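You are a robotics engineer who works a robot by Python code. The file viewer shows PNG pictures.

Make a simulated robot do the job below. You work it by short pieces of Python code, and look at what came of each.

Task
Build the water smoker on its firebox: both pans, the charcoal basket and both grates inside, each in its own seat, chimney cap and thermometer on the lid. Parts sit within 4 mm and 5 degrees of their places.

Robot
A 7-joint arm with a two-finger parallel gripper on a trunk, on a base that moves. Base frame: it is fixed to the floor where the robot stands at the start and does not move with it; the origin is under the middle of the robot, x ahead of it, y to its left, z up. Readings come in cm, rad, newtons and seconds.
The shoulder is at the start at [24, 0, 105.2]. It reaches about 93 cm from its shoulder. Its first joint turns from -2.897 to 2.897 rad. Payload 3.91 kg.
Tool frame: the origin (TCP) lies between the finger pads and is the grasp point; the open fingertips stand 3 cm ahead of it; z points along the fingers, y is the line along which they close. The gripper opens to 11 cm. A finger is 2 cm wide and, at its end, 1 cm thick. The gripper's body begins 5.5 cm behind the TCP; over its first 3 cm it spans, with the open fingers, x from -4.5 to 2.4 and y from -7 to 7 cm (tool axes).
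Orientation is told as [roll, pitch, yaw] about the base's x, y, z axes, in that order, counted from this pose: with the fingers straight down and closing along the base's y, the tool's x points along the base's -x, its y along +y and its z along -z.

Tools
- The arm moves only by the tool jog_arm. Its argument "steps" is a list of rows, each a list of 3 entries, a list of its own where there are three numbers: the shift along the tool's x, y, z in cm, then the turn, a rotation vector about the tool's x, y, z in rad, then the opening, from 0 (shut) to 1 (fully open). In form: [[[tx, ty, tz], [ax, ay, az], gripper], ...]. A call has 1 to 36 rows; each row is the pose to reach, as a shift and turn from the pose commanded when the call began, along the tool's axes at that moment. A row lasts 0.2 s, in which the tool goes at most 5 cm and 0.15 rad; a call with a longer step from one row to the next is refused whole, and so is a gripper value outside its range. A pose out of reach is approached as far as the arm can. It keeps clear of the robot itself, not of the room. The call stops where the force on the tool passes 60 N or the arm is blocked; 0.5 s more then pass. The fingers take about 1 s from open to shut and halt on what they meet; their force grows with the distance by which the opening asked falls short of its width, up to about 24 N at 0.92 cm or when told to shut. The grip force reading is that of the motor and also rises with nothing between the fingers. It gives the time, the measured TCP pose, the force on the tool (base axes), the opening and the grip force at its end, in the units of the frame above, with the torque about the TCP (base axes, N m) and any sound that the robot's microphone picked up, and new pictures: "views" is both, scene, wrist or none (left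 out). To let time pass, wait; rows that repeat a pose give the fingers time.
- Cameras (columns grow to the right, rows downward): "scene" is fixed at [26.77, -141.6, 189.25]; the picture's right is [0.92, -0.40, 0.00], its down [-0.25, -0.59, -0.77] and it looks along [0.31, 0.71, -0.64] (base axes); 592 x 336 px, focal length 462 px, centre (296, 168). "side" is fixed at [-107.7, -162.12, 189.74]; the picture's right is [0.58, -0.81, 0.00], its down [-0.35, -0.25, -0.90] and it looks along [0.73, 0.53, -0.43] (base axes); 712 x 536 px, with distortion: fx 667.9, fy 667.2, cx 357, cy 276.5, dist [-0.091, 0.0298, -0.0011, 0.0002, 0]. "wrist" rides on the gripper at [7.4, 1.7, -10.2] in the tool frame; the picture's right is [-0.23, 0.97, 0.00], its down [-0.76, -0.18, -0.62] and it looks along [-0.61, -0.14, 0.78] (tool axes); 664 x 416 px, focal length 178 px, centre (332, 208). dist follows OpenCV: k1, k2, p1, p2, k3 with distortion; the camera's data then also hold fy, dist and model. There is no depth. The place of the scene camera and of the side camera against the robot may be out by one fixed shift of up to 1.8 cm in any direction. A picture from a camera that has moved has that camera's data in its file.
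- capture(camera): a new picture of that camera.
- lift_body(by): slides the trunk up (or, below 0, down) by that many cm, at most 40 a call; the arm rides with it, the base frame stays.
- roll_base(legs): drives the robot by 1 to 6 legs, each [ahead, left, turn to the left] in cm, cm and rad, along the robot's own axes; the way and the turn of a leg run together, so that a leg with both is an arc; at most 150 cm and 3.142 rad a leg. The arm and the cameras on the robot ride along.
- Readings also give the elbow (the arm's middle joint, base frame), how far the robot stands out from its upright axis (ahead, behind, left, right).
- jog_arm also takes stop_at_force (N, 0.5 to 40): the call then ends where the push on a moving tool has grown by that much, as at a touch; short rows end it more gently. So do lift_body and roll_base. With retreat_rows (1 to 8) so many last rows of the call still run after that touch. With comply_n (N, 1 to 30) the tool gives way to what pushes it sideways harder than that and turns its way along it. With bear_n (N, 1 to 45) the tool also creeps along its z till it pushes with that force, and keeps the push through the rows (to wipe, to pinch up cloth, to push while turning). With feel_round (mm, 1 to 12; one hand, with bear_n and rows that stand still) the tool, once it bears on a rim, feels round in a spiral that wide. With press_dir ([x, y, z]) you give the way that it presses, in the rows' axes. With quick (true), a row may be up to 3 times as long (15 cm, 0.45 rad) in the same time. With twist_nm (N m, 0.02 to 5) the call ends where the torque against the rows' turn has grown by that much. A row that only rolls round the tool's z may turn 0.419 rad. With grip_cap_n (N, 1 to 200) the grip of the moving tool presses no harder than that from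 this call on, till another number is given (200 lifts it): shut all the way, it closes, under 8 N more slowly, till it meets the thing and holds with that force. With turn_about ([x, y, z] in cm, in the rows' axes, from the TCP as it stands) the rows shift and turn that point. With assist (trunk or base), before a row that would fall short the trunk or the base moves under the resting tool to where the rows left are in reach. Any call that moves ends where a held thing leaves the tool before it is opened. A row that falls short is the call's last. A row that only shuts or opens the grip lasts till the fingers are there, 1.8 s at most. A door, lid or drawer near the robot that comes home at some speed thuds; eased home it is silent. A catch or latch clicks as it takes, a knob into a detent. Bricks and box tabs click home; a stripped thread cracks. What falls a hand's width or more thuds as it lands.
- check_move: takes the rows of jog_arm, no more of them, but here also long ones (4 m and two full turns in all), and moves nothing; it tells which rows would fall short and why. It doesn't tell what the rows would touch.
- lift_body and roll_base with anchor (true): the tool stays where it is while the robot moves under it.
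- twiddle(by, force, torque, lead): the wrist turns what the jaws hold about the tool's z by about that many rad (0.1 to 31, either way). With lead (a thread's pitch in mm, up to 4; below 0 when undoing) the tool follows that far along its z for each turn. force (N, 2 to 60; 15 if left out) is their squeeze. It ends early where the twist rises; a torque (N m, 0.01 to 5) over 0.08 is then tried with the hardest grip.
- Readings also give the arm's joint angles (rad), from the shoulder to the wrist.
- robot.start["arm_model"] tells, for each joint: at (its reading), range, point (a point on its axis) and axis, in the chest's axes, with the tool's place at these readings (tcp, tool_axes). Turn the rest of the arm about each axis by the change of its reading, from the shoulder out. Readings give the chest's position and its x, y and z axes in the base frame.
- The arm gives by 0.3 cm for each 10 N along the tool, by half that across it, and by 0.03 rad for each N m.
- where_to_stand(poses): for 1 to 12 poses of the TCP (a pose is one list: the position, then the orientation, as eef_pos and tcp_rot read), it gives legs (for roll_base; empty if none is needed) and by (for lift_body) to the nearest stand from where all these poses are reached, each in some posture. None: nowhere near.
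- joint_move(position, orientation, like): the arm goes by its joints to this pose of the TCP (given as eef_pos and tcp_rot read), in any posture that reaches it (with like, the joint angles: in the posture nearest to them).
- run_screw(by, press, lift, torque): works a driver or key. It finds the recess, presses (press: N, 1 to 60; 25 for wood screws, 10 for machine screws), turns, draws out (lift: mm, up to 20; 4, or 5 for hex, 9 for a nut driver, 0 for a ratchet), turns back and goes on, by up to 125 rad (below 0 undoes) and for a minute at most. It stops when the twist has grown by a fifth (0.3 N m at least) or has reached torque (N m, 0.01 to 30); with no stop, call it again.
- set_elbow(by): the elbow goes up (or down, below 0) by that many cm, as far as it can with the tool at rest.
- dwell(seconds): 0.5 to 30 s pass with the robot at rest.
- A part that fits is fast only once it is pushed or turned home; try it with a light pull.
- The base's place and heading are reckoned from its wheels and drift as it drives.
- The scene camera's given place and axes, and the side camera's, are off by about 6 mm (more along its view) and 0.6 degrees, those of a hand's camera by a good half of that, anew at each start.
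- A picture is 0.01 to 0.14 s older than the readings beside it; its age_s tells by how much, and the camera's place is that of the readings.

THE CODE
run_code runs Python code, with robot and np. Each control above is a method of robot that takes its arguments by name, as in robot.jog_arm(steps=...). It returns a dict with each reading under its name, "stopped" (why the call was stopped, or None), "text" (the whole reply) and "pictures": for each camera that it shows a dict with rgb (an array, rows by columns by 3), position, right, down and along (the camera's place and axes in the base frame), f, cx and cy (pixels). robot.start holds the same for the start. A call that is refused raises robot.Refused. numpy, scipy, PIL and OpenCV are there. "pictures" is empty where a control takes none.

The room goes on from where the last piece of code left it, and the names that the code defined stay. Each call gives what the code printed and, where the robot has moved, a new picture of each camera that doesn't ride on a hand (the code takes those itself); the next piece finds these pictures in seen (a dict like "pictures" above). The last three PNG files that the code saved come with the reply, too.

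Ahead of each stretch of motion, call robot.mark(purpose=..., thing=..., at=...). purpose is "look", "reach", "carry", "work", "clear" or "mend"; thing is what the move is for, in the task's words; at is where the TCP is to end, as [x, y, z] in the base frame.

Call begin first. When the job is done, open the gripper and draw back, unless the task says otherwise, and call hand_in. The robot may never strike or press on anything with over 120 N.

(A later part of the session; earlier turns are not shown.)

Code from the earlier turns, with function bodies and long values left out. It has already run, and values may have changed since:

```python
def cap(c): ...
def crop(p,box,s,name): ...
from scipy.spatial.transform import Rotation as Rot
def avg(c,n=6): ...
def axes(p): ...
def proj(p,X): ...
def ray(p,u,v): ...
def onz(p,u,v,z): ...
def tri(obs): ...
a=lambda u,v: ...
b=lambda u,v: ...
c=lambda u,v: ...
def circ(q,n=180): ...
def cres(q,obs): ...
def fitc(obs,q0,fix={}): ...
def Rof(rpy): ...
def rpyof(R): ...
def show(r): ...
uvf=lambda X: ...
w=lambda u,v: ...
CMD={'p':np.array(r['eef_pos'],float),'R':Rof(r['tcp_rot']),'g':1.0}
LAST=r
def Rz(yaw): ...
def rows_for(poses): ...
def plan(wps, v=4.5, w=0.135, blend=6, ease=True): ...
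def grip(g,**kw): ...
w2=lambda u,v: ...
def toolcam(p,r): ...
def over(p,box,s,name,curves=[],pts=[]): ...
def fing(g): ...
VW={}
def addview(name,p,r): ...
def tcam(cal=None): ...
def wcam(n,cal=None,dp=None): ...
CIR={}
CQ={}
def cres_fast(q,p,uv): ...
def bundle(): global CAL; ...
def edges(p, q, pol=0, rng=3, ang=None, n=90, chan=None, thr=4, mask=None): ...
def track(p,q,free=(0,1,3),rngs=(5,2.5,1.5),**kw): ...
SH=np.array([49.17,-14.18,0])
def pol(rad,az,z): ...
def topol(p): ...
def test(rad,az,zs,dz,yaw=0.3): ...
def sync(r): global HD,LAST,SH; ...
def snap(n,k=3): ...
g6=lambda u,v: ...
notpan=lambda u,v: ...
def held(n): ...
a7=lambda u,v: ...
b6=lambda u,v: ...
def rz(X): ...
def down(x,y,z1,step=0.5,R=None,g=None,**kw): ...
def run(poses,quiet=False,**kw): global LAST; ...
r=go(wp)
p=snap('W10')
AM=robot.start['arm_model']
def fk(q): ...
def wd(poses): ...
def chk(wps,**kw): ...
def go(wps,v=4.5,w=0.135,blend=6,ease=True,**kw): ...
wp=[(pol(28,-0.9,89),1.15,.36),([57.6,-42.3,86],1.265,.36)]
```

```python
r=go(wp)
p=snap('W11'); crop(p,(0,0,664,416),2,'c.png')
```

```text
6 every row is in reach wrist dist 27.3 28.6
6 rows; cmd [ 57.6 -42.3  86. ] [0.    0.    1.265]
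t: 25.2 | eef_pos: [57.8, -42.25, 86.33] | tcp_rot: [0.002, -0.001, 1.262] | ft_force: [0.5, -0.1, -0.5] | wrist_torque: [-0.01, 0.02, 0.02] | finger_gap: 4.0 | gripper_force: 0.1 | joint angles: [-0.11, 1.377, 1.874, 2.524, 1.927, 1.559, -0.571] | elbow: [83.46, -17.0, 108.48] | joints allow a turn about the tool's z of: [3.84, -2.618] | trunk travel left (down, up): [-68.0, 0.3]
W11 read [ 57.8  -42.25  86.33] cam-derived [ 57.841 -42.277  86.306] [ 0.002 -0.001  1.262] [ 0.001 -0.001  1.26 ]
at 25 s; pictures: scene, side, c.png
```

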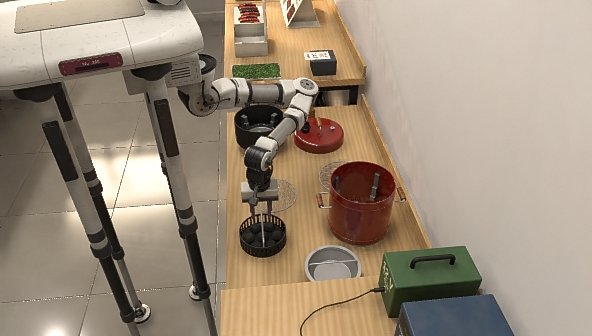

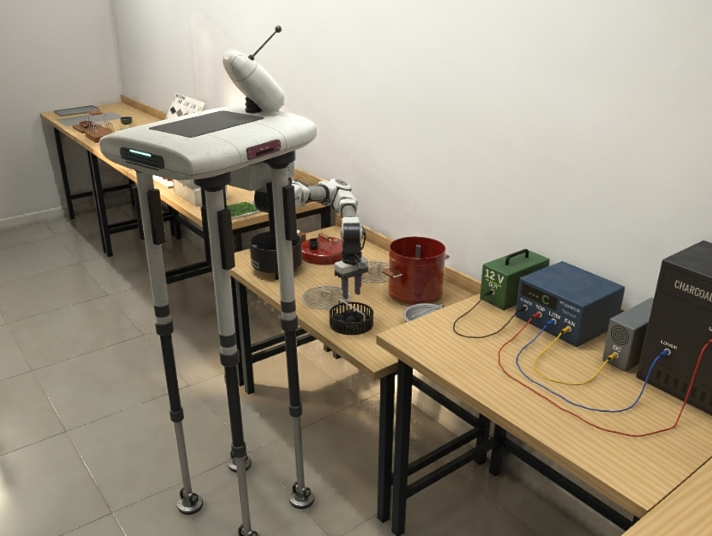

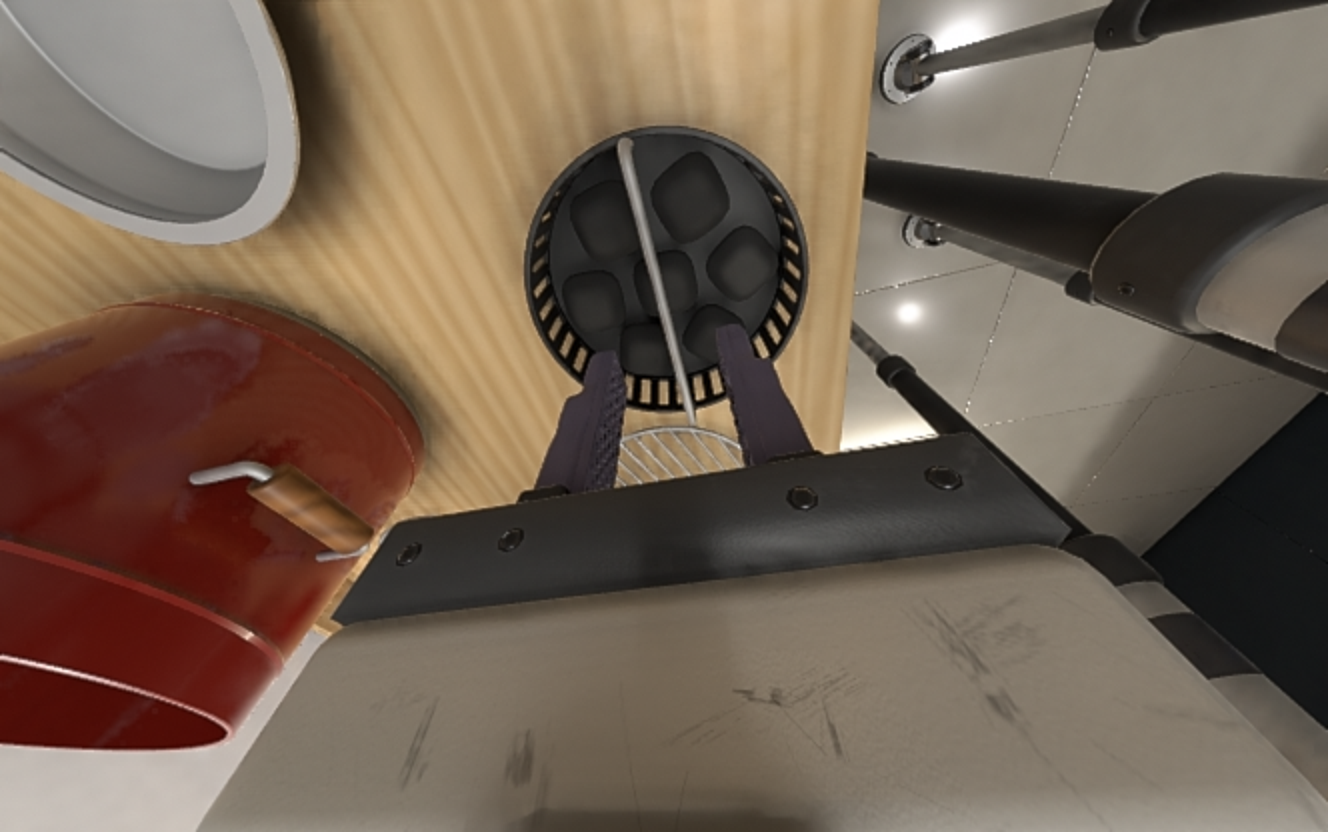

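```python
CMD['p']=np.array([57.8,-42.26,86.33]); CMD['R']=Rof([0.001,-0.001,1.262])
p=wcam('W11')
nofing=lambda u,v:v<158 or (v<215 and (u<275 or u>400))
q,uv=track(p,[57.6,-42.3,77,7.7],pol=1,chan=[1,0,0],mask=lambda u,v:v<178,n=120)
CIR['basket']={'W11':uv}; CQ['basket']=q
q_,uv=track(wcam('W10'),q,free=(0,1),rngs=(3,2),pol=1,chan=[1,0,0],n=180); CIR['basket']['W10']=uv
over(wcam('W10'),(260,0,440,80),6,'b.png',[proj(wcam('W10'),circ(q_))],uv)
CIR['g1']={}
for n in('W6','W7','W8','W10'):
    q_,uv=track(wcam(n),[68.5,-22.8,72.4,9.4],rngs=(6,3,1.5),pol=1,chan=[1,0,-1.0],n=120,mask=(lambda u,v:not(355<u<400 and v>160)) if n=='W10' else None); CIR['g1'][n]=uv; CQ['g1']=q_
bundle()
p=wcam('W11')
for z in(79,79.5,80): 
    A_=onz(p,312.6,74,z);B_=onz(p,346.6,210,z); print(A_,B_,(A_+B_)/2,np.arctan2(*(B_-A_)[1::-1]))
over(p,(240,50,430,230),6,'a.png',[proj(p,circ(CQ['basket']))],[[312.6,74],[346.6,210]])
```

```text
track [ 57.873 -42.256  77.      7.708] 77 / 77 rms 0.12
 track [ 57.721 -42.057  77.      7.708] 41 / 58 rms 0.3
 track [ 68.332 -22.644  72.4     9.421] 76 / 76 rms 0.12
 track [ 68.338 -22.721  72.4     9.478] 79 / 79 rms 0.19
 track [ 68.115 -22.782  72.4     9.662] 42 / 52 rms 0.22
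 track [ 68.642 -22.658  72.4     9.412] 100 / 100 rms 0.12
cal [-0.093 -0.346  0.058 -0.005  0.004 -0.006] sd [0.082 0.036 0.137 0.001 0.002 0.002] fing [-0.045  0.117 -0.003] cost 41.95584686740972
knob [ 50.072 -59.583  75.898] [0.141 0.194 0.703]
tc [ 38.197 -65.157  72.867] [0.164 0.225 0.533]
nc [ 37.898 -66.017  86.256] [0.097 0.129 0.207]
ash [ 50.246 -59.833  73.544   6.975] [0.068 0.079 0.195 0.038]
fire [75.77   9.045 85.525 10.439] [0.085 0.052 0.141 0.043]
basket [ 57.799 -42.211  77.012   7.701] [0.077 0.087 0.2   0.049]
g1 [ 68.539 -22.679  72.318   9.44 ] [0.072 0.07  0.133 0.023]
[ 55.687 -49.078  79.   ] [ 59.771 -35.561  79.   ] [ 57.729 -42.32   79.   ] 1.2773917775388082
[ 55.646 -49.069  79.5  ] [ 59.613 -35.939  79.5  ] [ 57.629 -42.504  79.5  ] 1.277391777538808
[ 55.605 -49.059  80.   ] [ 59.454 -36.318  80.   ] [ 57.53  -42.689  80.   ] 1.277391777538808
at 25 s; pictures: b.png, a.png
```

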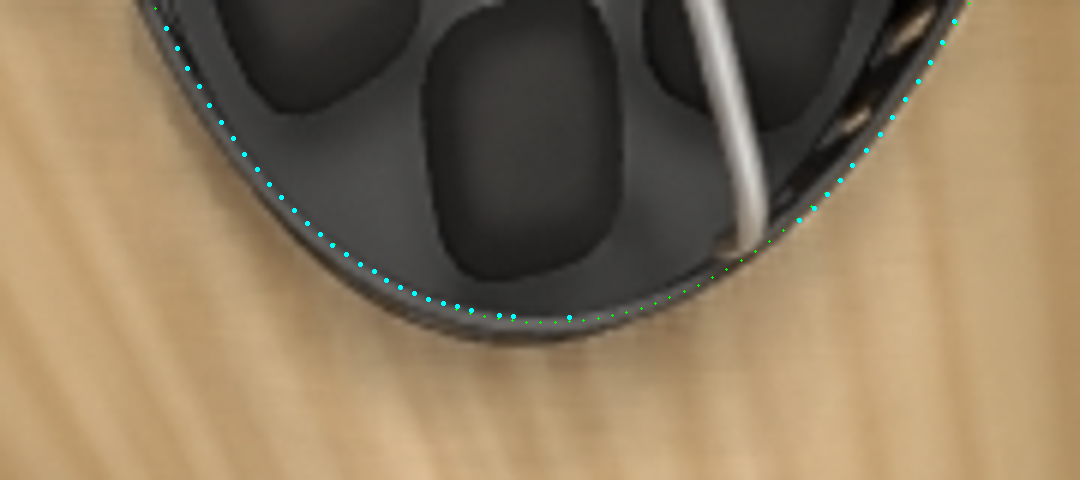

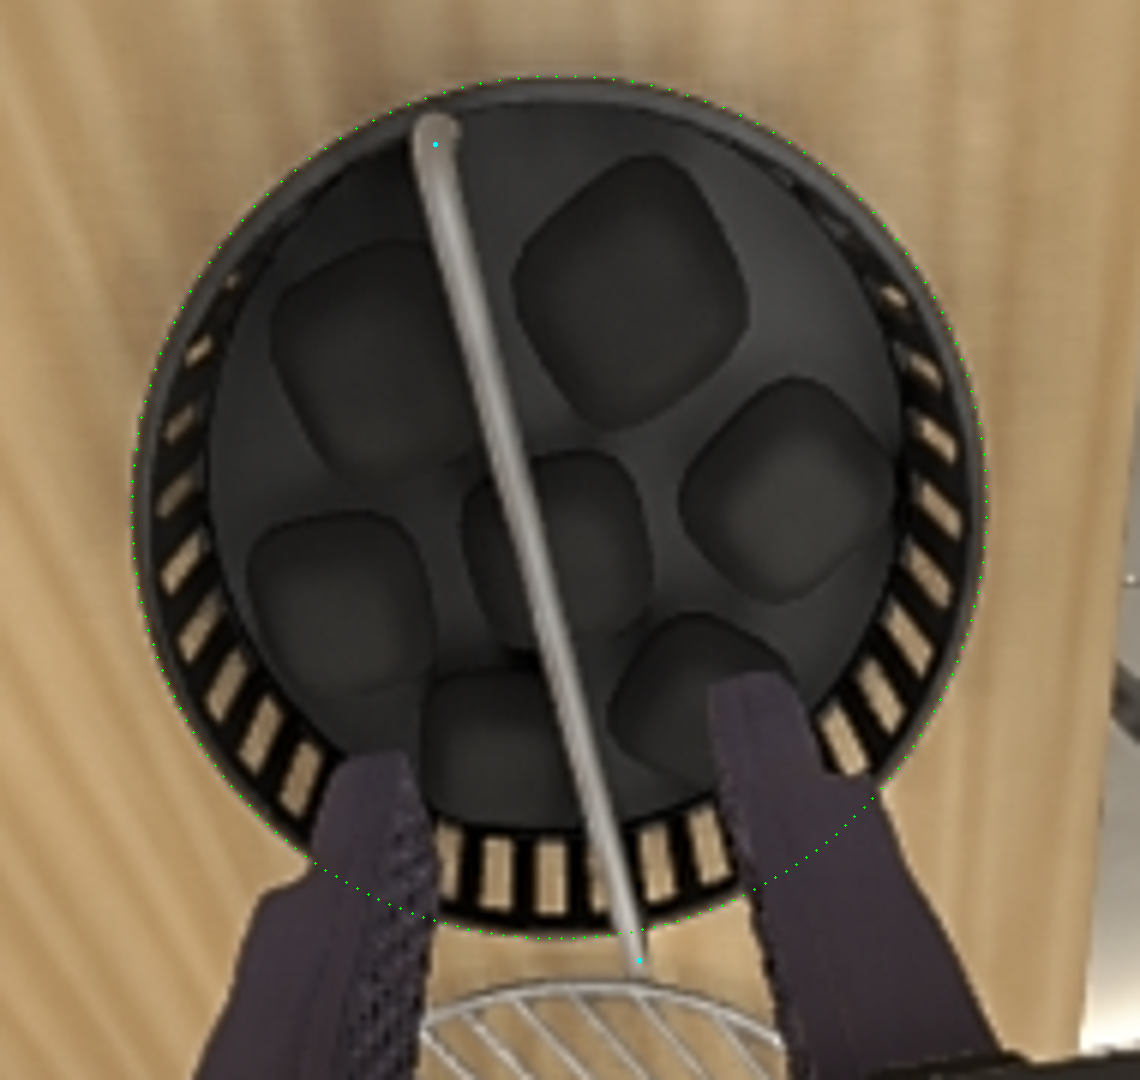

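```python
del CIR['basket']
robot.mark(purpose='reach',thing='charcoal basket',at=[57.8,-42.2,80])
r=go([([57.8,-42.22,80.0],1.277,.25)],v=3,quiet=True)
r=grip(0)
p=snap('W12'); crop(p,(0,0,664,416),2,'b.png')
h=held('W12'); qh,uvh=track(h,[0,0,-3,7.7],free=(0,1,2),pol=1,chan=[1,0,0],mask=lambda u,v:v<200)
FB=CQ['fire'][:2].copy()
wp=[(pol(27.6,-1.2,88),1.277,0),(pol(29.3,-1.05,96),1.277,0),(pol(29.3,-0.7,97),1.277,0),(pol(30,-0.3,97),1.277,0),(pol(33,0.25,97),1.27,0),([*FB,97],1.265,0),([*FB,93],1.265,0)]
chk(wp,v=4,blend=4)
```

```text
4 every row is in reach wrist dist 29.0 31.2
1 rows; cmd [ 57.8  -42.22  80.  ] [0.    0.    1.277]
t: 27.2 | eef_pos: [57.94, -42.43, 79.91] | tcp_rot: [0.005, -0.002, 1.274] | ft_force: [-0.8, 0.1, -0.1] | mean force: [-0.18, 0.14, 0.05] | wrist_torque: [-0.05, -0.01, 0.0] | finger_gap: 0.47 | gripper_force: 23.6 | joint angles: [-0.112, 1.319, 2.056, 2.438, 2.101, 1.466, -0.557] | elbow: [82.68, -16.6, 106.03] | joints allow a turn about the tool's z of: [4.014, -2.793] | trunk travel left (down, up): [-68.0, 0.3]
W12 read [ 57.94 -42.43  79.91] cam-derived [ 57.961 -42.303  79.835] [ 0.005 -0.002  1.274] [0.003 0.001 1.276]
 track [-0.037 -0.027 -2.984  7.7  ] 53 / 53 rms 0.13
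22 every row is in reach wrist dist 28.6 38.2
at 27 s; pictures: scene, side, b.png
```

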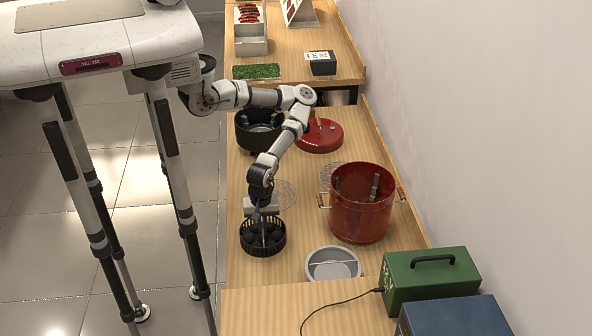

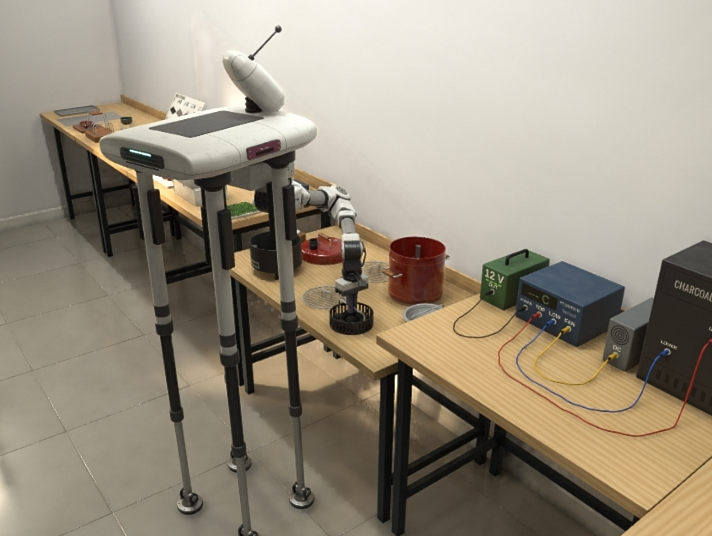

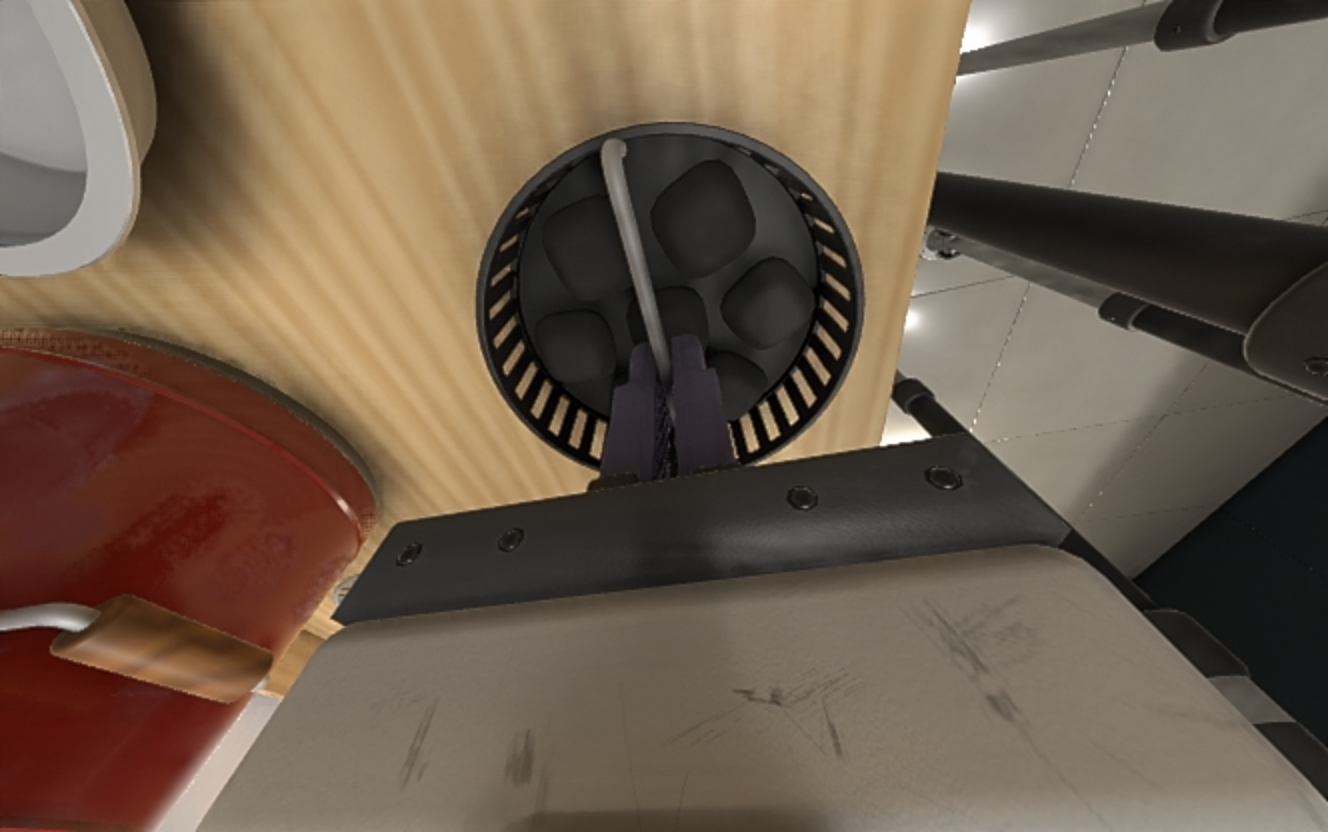

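```python
robot.mark(purpose='carry',thing='charcoal basket',at=[75.8,9.05,87.3])
wp[-1]=([*FB,92],1.265,0)
r=go(wp,v=3.6,blend=4)
p=snap('W13'); crop(p,(0,0,664,416),2,'b.png')
q_,uv=track(p,CQ['fire'],free=(0,1,2),pol=1,chan=[1,0,0],mask=lambda u,v:v<175,n=180); CIR['fire']['W13']=uv; bundle(); print(VW['W13']['p']+VW['W13']['dp'][:3])
h=held('W13'); over(h,(220,40,450,260),5,'c.png',[proj(h,circ(qh))])
```

```text
24 every row is in reach wrist dist 28.6 38.3
24 rows; cmd [75.77   9.045 92.   ] [0.    0.    1.265]
t: 32.4 | eef_pos: [75.56, 8.99, 91.63] | tcp_rot: [0.002, 0.005, 1.265] | ft_force: [-0.2, 0.7, -3.4] | wrist_torque: [0.0, 0.01, -0.02] | finger_gap: 0.47 | gripper_force: 24.9 | joint angles: [-1.89, 1.426, 1.625, 2.224, 1.712, 1.616, 1.536] | elbow: [40.66, 18.0, 111.11] | joints allow a turn about the tool's z of: [1.396, -4.538] | trunk travel left (down, up): [-68.0, 0.3]
W13 read [75.56  8.99 91.63] cam-derived [75.789  8.997 91.704] [0.002 0.005 1.265] [0.001 0.007 1.265]
 track [75.849  8.979 85.564 10.439] 89 / 91 rms 0.13
cal [-0.143 -0.33   0.129 -0.005  0.004 -0.003] sd [0.064 0.035 0.112 0.001 0.002 0.002] fing [-0.053  0.093 -0.006] cost 37.62629792062876
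knob [ 50.103 -59.606  75.836] [0.136 0.191 0.698]
tc [ 38.216 -65.147  72.796] [0.162 0.224 0.529]
nc [ 37.913 -66.009  86.183] [0.091 0.128 0.193]
ash [ 50.278 -59.858  73.474   6.974] [0.059 0.07  0.179 0.038]
fire [75.836  9.044 85.463 10.442] [0.056 0.045 0.117 0.04 ]
g1 [ 68.521 -22.613  72.295   9.425] [0.067 0.061 0.119 0.019]
[75.651  9.014 91.652]
at 32 s; pictures: scene, side, b.png, c.png
```

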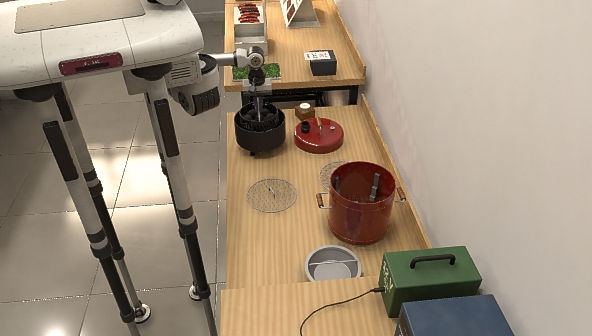

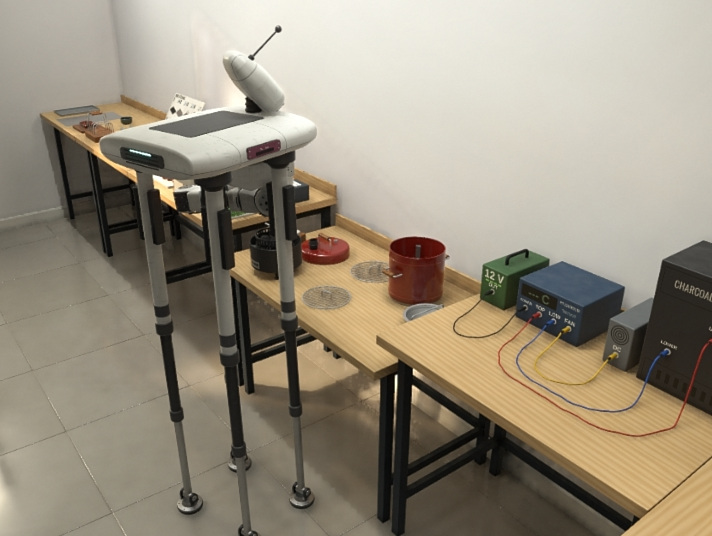

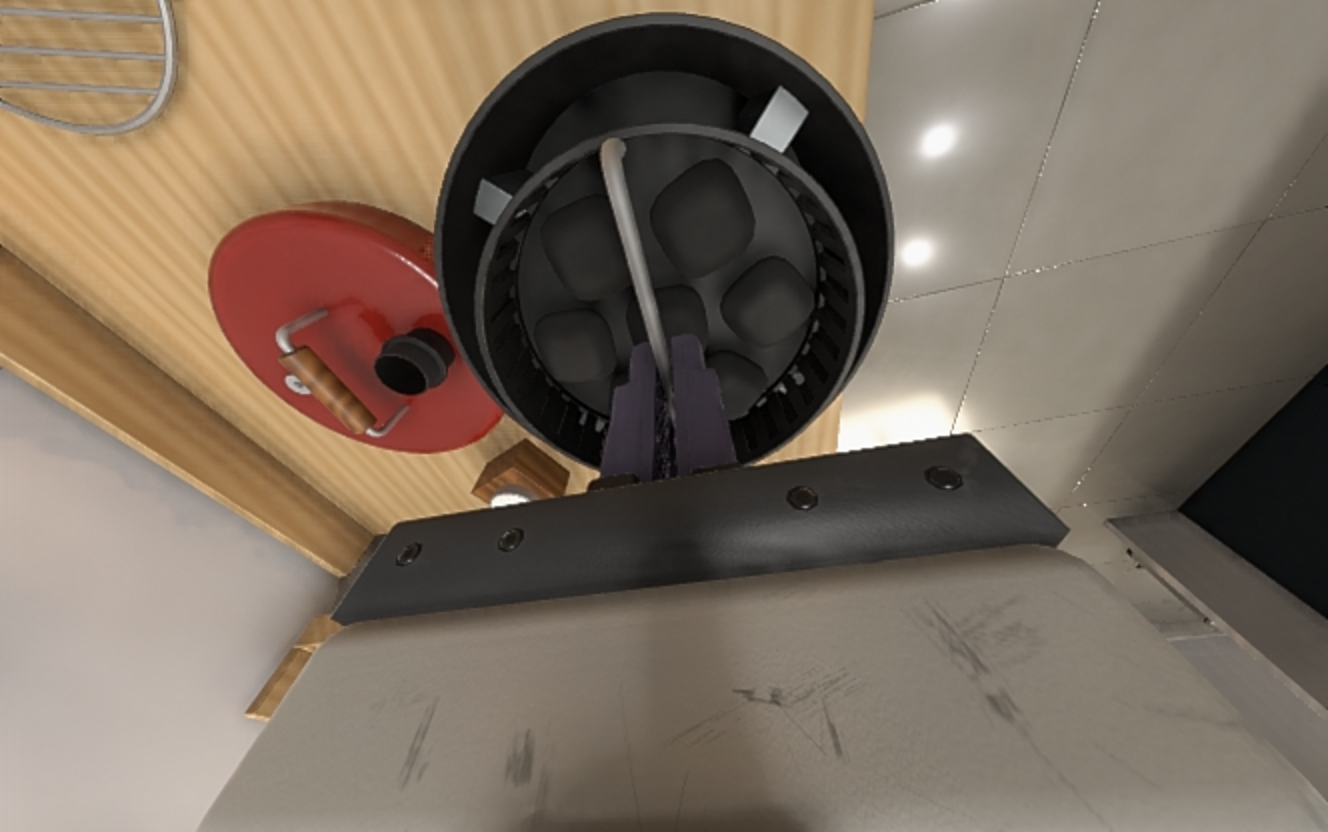

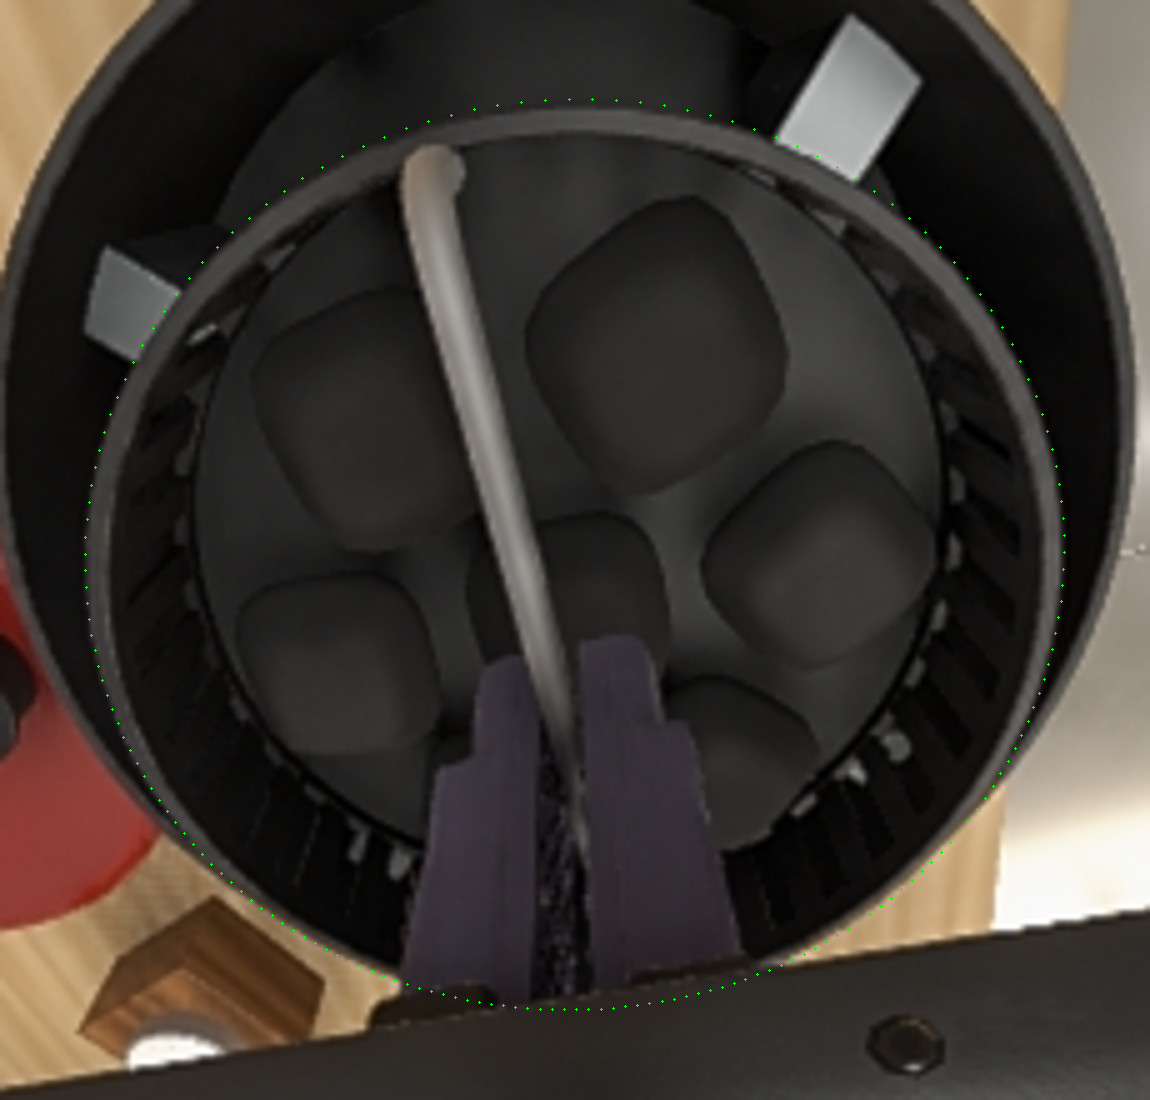

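```python
r=down(75.9,9.0,86.8,stop_at_force=5)
p=snap('W14'); crop(p,(0,0,664,416),2,'b.png')
q_,uv=track(p,CQ['fire'],free=(0,1,2),pol=1,chan=[1,0,0],mask=lambda u,v:v<175,n=180)
qb,uv=track(p,[*q_[:2],84.3,7.7],free=(0,1,2),rngs=(3,1.5),pol=-1,mask=lambda u,v:v<200,n=180)
```

```text
11 rows; cmd [75.9  9.  87.5] [0.    0.    1.265]
t: 35.1 | eef_pos: [75.79, 9.0, 87.5] | tcp_rot: [0.0, 0.003, 1.265] | ft_force: [0.3, -0.2, -4.0] | wrist_torque: [0.05, 0.0, 0.02] | finger_gap: 0.47 | gripper_force: 23.9 | joint angles: [-1.885, 1.389, 1.724, 2.199, 1.803, 1.557, 1.541] | elbow: [40.86, 17.28, 109.49] | joints allow a turn about the tool's z of: [1.396, -4.712] | trunk travel left (down, up): [-67.9, 0.3] | stopped in row 11: the force on the tool changed by as much as was asked; the commanded pose now lies on the row's line, as far along as the tool got
W14 read [75.79  9.   87.5 ] cam-derived [75.973  8.9   87.48 ] [0.    0.003 1.265] [0.001 0.006 1.265]
 track [75.827  9.083 85.435 10.442] 63 / 63 rms 0.18
 track [75.894  9.073 84.486  7.7  ] 98 / 99 rms 0.16
at 35 s; pictures: scene, side, b.png
```

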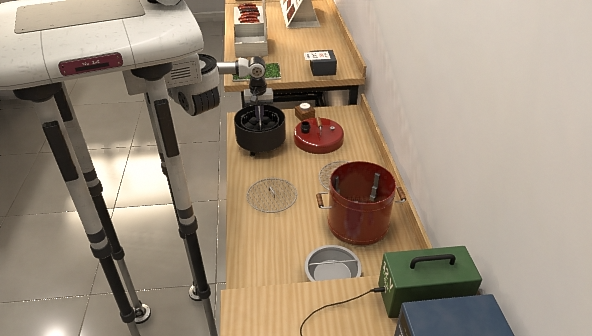

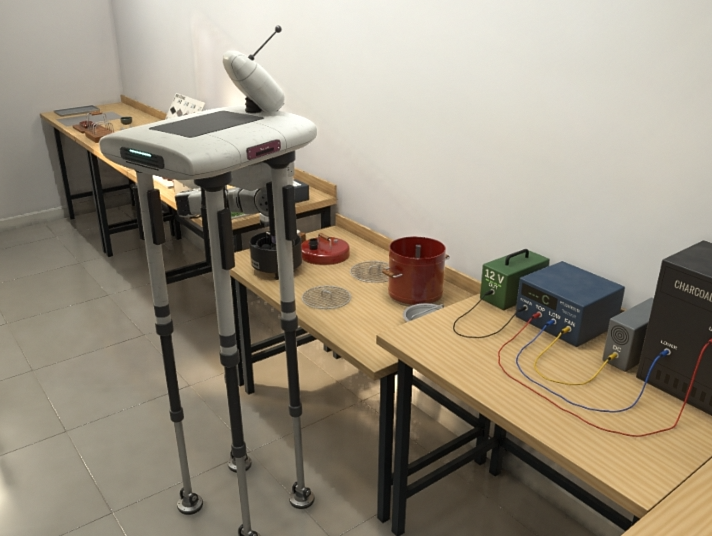

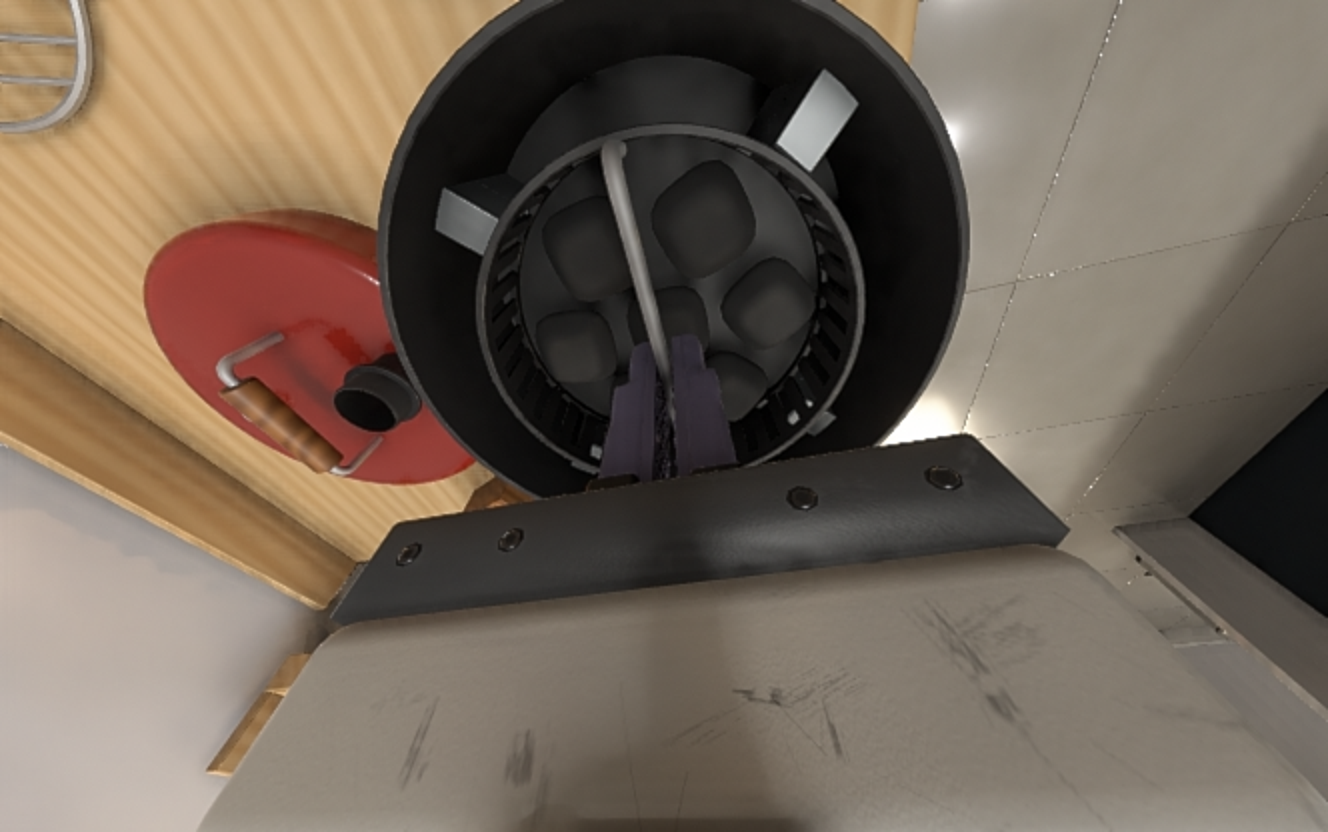

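```python
CIR['fire']['W14']=track(p,CQ['fire'],free=(0,1,2),pol=1,chan=[1,0,0],mask=lambda u,v:v<175,n=180)[1]
crop(wcam('W10'),(0,40,260,290),4.5,'a.png')
crop(wcam('W6'),(0,130,220,310),5.5,'b.png')
crop(wcam('W12'),(0,150,220,416),4,'c.png')
```

```text
track [75.827  9.083 85.435 10.442] 63 / 63 rms 0.18
at 35 s; pictures: a.png, b.png, c.png
```

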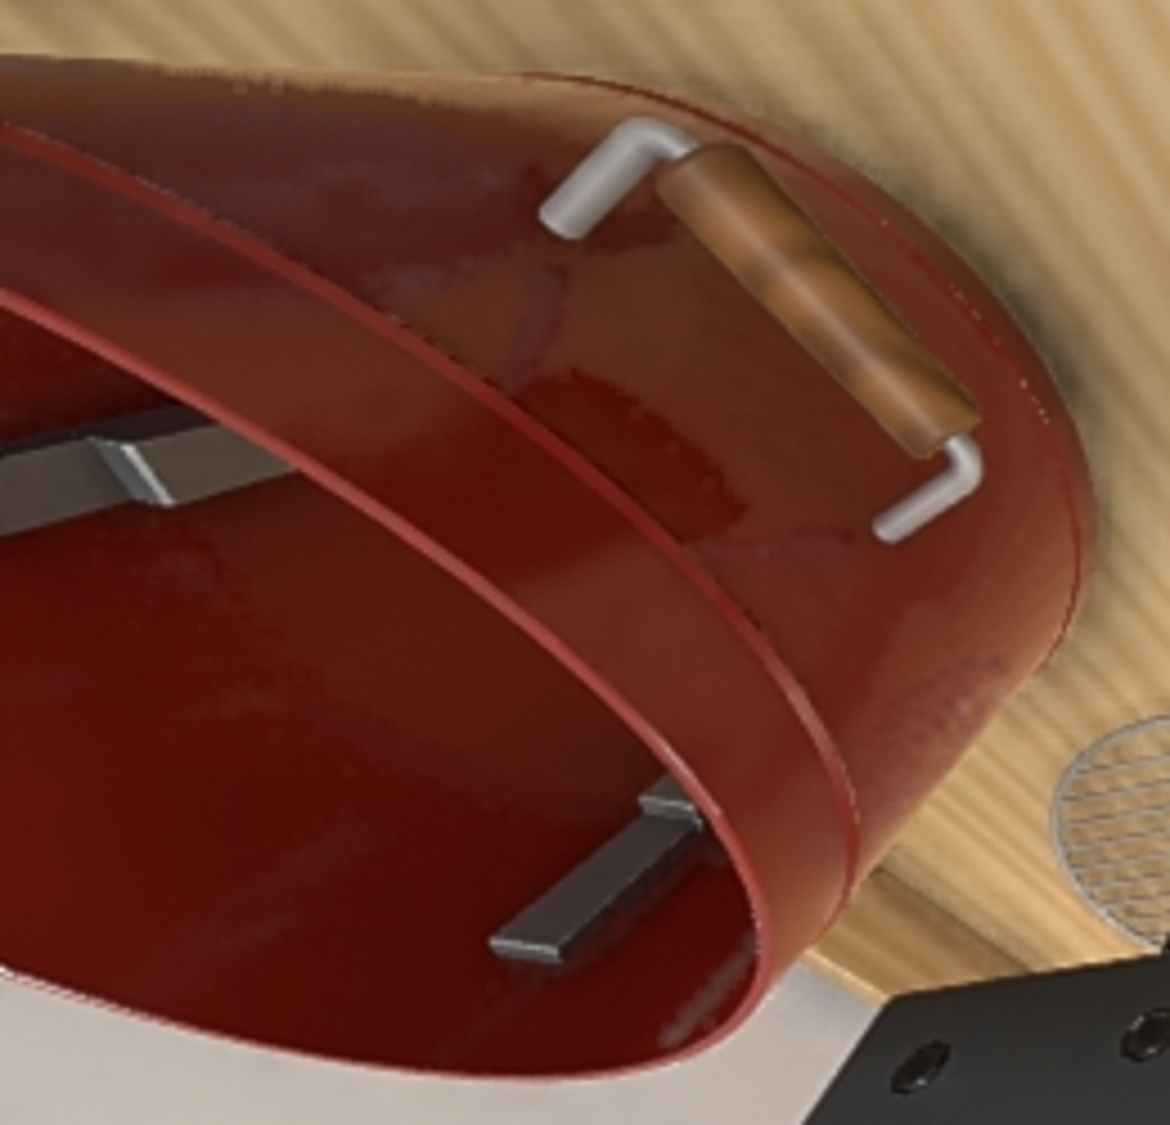

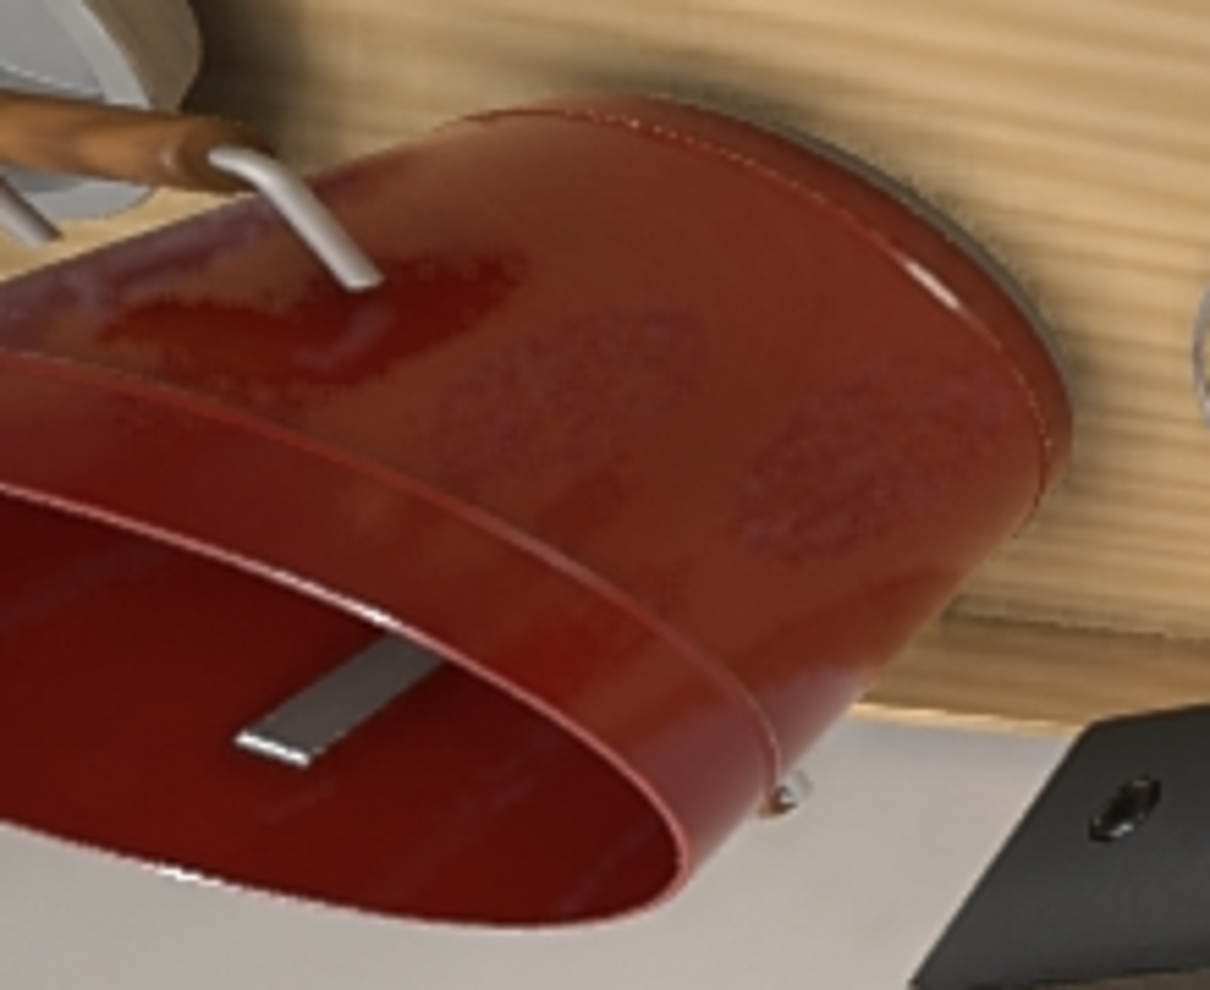

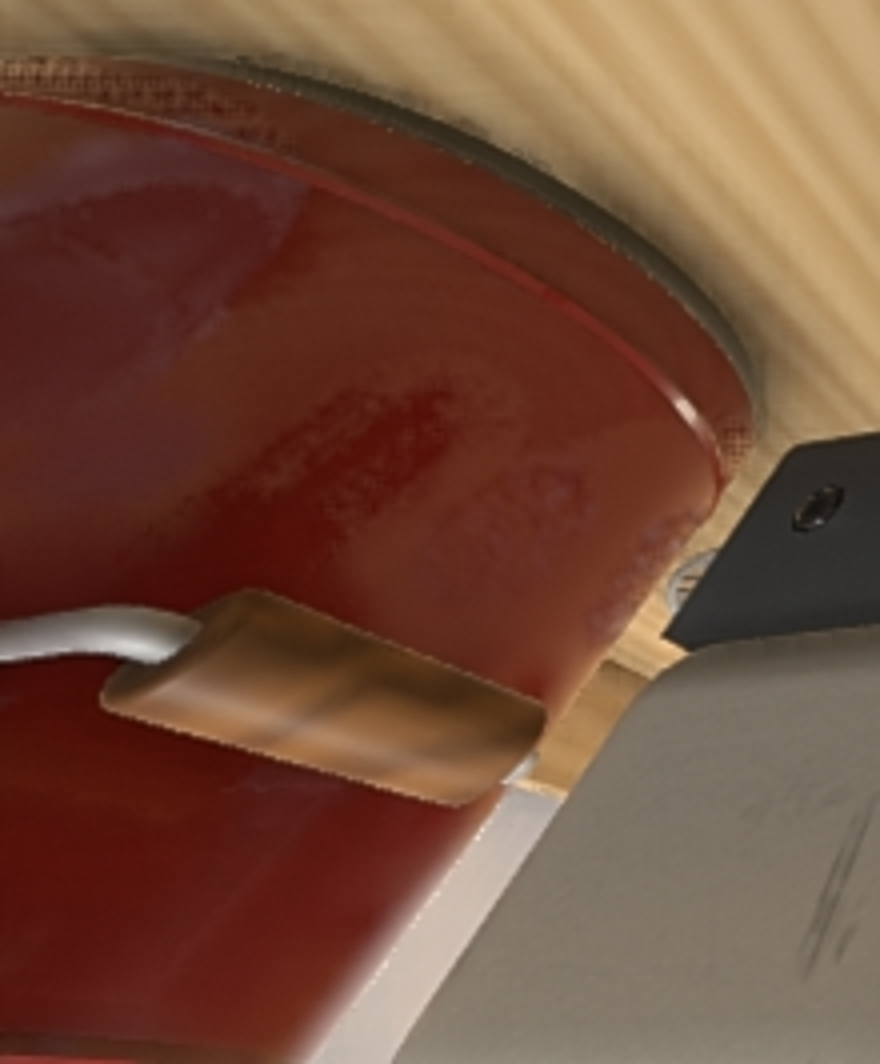

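```python
A10=lambda u,v:(u/4.5,40+v/4.5); B6=lambda u,v:(u/5.5,130+v/5.5)
CIR['body']={'W10':np.array([A10(5,297),A10(200,400),A10(400,528),A10(600,685),A10(710,810),A10(765,950),A10(700,1050),A10(550,1078),A10(300,1048),A10(10,975)]),
 'W6':np.array([B6(5,490),B6(200,548),B6(400,627),B6(600,748),B6(686,860),B6(620,915),B6(500,925),B6(300,900),B6(10,827)]),
 'W11':np.array([[2,329],[50,339],[90,352],[114.5,367],[90,373],[50,374.5],[3,373.5]])}
CQ['body']=np.array([90.6,-48,91.7,10.4]); bundle()
BC=CQ['body'][:2].copy()
p10=wcam('W10');p6=wcam('W6')
def rzb(X): return np.r_[np.linalg.norm(X[:2]-BC),np.degrees(np.arctan2(*(X[:2]-BC)[::-1])),X[2]]
def onr(p,u,v,r,C,far=True):
    d=ray(p,u,v);o=p['position'][:2]-C;A=d[:2]@d[:2];B=o@d[:2];s=np.sqrt(max(0,B*B-A*(o@o-r*r)));return p['position']+d*((-B+(s if far else -s))/A)
X,e=tri([(p10,*A10(492,942)),(p6,*B6(240,733))]);print('post top',rzb(X),e)
X,e=tri([(p10,*A10(558,950)),(p6,*B6(312,757))]);print('post top',rzb(X),e)
X,e=tri([(p10,*A10(885,532)),(p6,*B6(365,285))]);print('handle root',rzb(X),e)
print('handle root2',rzb(onr(p10,*A10(560,225),10.5,BC,False)))
for r_ in (9,9.3,9.6): print(r_,'step',rzb(onr(p10,*A10(640,798),r_,BC)),rzb(onr(p10,*A10(130,443),r_,BC)),rzb(onr(p10,*A10(172,503),r_,BC)))
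print('bead',rzb(onr(p10,*A10(600,478),10.6,BC,False)),rzb(onr(p6,*B6(850,218),10.6,BC,False)),'wall end',rzb(onr(wcam('W12'),600/4,150+240/4,10.5,BC,False)))
print('spigot',rzb(onz(wcam('W12'),615/4,150+222/4,72.05)),rzb(onz(wcam('W12'),400/4,150+102/4,72.05)))
over(p10,(0,40,260,290),4.5,'a.png',[proj(p10,circ(CQ['body']))])
```

```text
cal [-0.099 -0.323  0.109 -0.005  0.002 -0.004] sd [0.056 0.031 0.105 0.001 0.001 0.002] fing [-0.049  0.104 -0.005] cost 58.93756013954207
knob [ 50.113 -59.613  75.819] [0.136 0.19  0.697]
tc [ 38.23  -65.15   72.841] [0.159 0.222 0.525]
nc [ 37.909 -66.003  86.21 ] [0.09  0.125 0.189]
ash [ 50.284 -59.86   73.497   6.979] [0.056 0.065 0.174 0.038]
fire [75.823  9.049 85.483 10.445] [0.046 0.042 0.108 0.041]
g1 [ 68.549 -22.637  72.303   9.434] [0.058 0.059 0.114 0.019]
body [ 90.438 -48.702  91.94   10.337] [0.093 0.099 0.115 0.05 ]
post top [  6.582 107.95   93.48 ] [array([-1.3,  0.9]), array([ 0.7, -0.8])]
post top [ 7.012 99.179 93.16 ] [array([-5.2,  4. ]), array([ 2.7, -3.5])]
handle root [ 10.991 144.505  84.98 ] [array([-0.2,  0.2]), array([ 0. , -0.2])]
handle root2 [  10.5   -175.764   84.259]
9 step [ 9.    23.265 82.928] [  9.    -66.558  82.797] [  9.    -56.535  82.831]
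9.3 step [ 9.3   21.921 82.702] [  9.3   -65.407  82.584] [  9.3   -55.702  82.637]
9.6 step [ 9.6   20.681 82.48 ] [  9.6   -64.341  82.373] [  9.6   -54.925  82.443]
bead [ 10.6   160.673  89.169] [ 10.6   122.118  75.244] wall end [ 10.5   176.443  73.232]
spigot [  9.855 176.815  72.05 ] [  10.243 -152.353   72.05 ]
at 35 s; pictures: a.png
```

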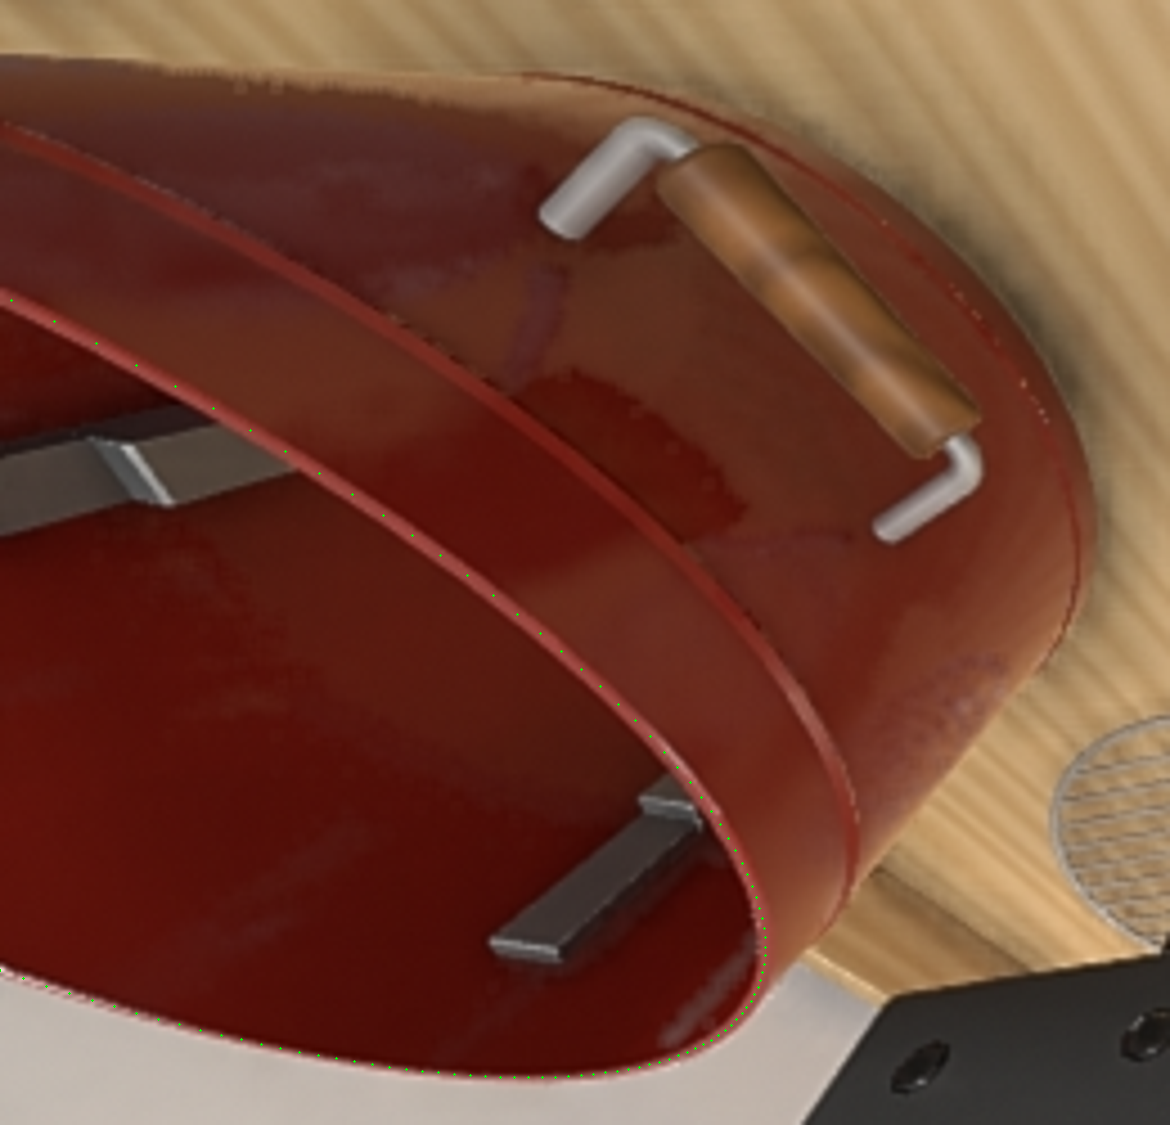

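```python
robot.mark(purpose='clear',thing='charcoal basket',at=[75.9,9,96])
grip(0.27,quiet=True)
ang=np.radians(-16.7); GB=BC+10.34*np.array([np.cos(ang),np.sin(ang)]); yb=ang+np.pi/2
robot.mark(purpose='reach',thing='smoker body',at=[*GB,89.2])
r=go([([75.9,9,98],1.265,.33),([*GB,100],yb,.33),([*GB,96.5],yb,.33)],blend=6)
p=snap('W15'); crop(p,(0,0,664,416),2,'b.png')
```

```text
19 every row is in reach wrist dist 35.6 62.6
19 rows; cmd [100.342 -51.673  96.5  ] [0.    0.    1.279]
t: 40.1 | eef_pos: [100.38, -51.8, 96.54] | tcp_rot: [0.001, -0.001, 1.283] | ft_force: [-0.4, 0.7, -1.1] | wrist_torque: [-0.04, -0.03, 0.02] | finger_gap: 3.59 | gripper_force: 0.1 | joint angles: [-0.042, 1.578, 1.555, 1.243, 1.567, 1.59, 0.651] | elbow: [84.14, -19.31, 116.68] | joints allow a turn about the tool's z of: [2.269, -3.665] | trunk travel left (down, up): [-67.9, 0.3]
W15 read [100.38 -51.8   96.54] cam-derived [100.387 -51.759  96.558] [ 0.001 -0.001  1.283] [0.002 0.004 1.285]
at 40 s; pictures: scene, side, b.png
```

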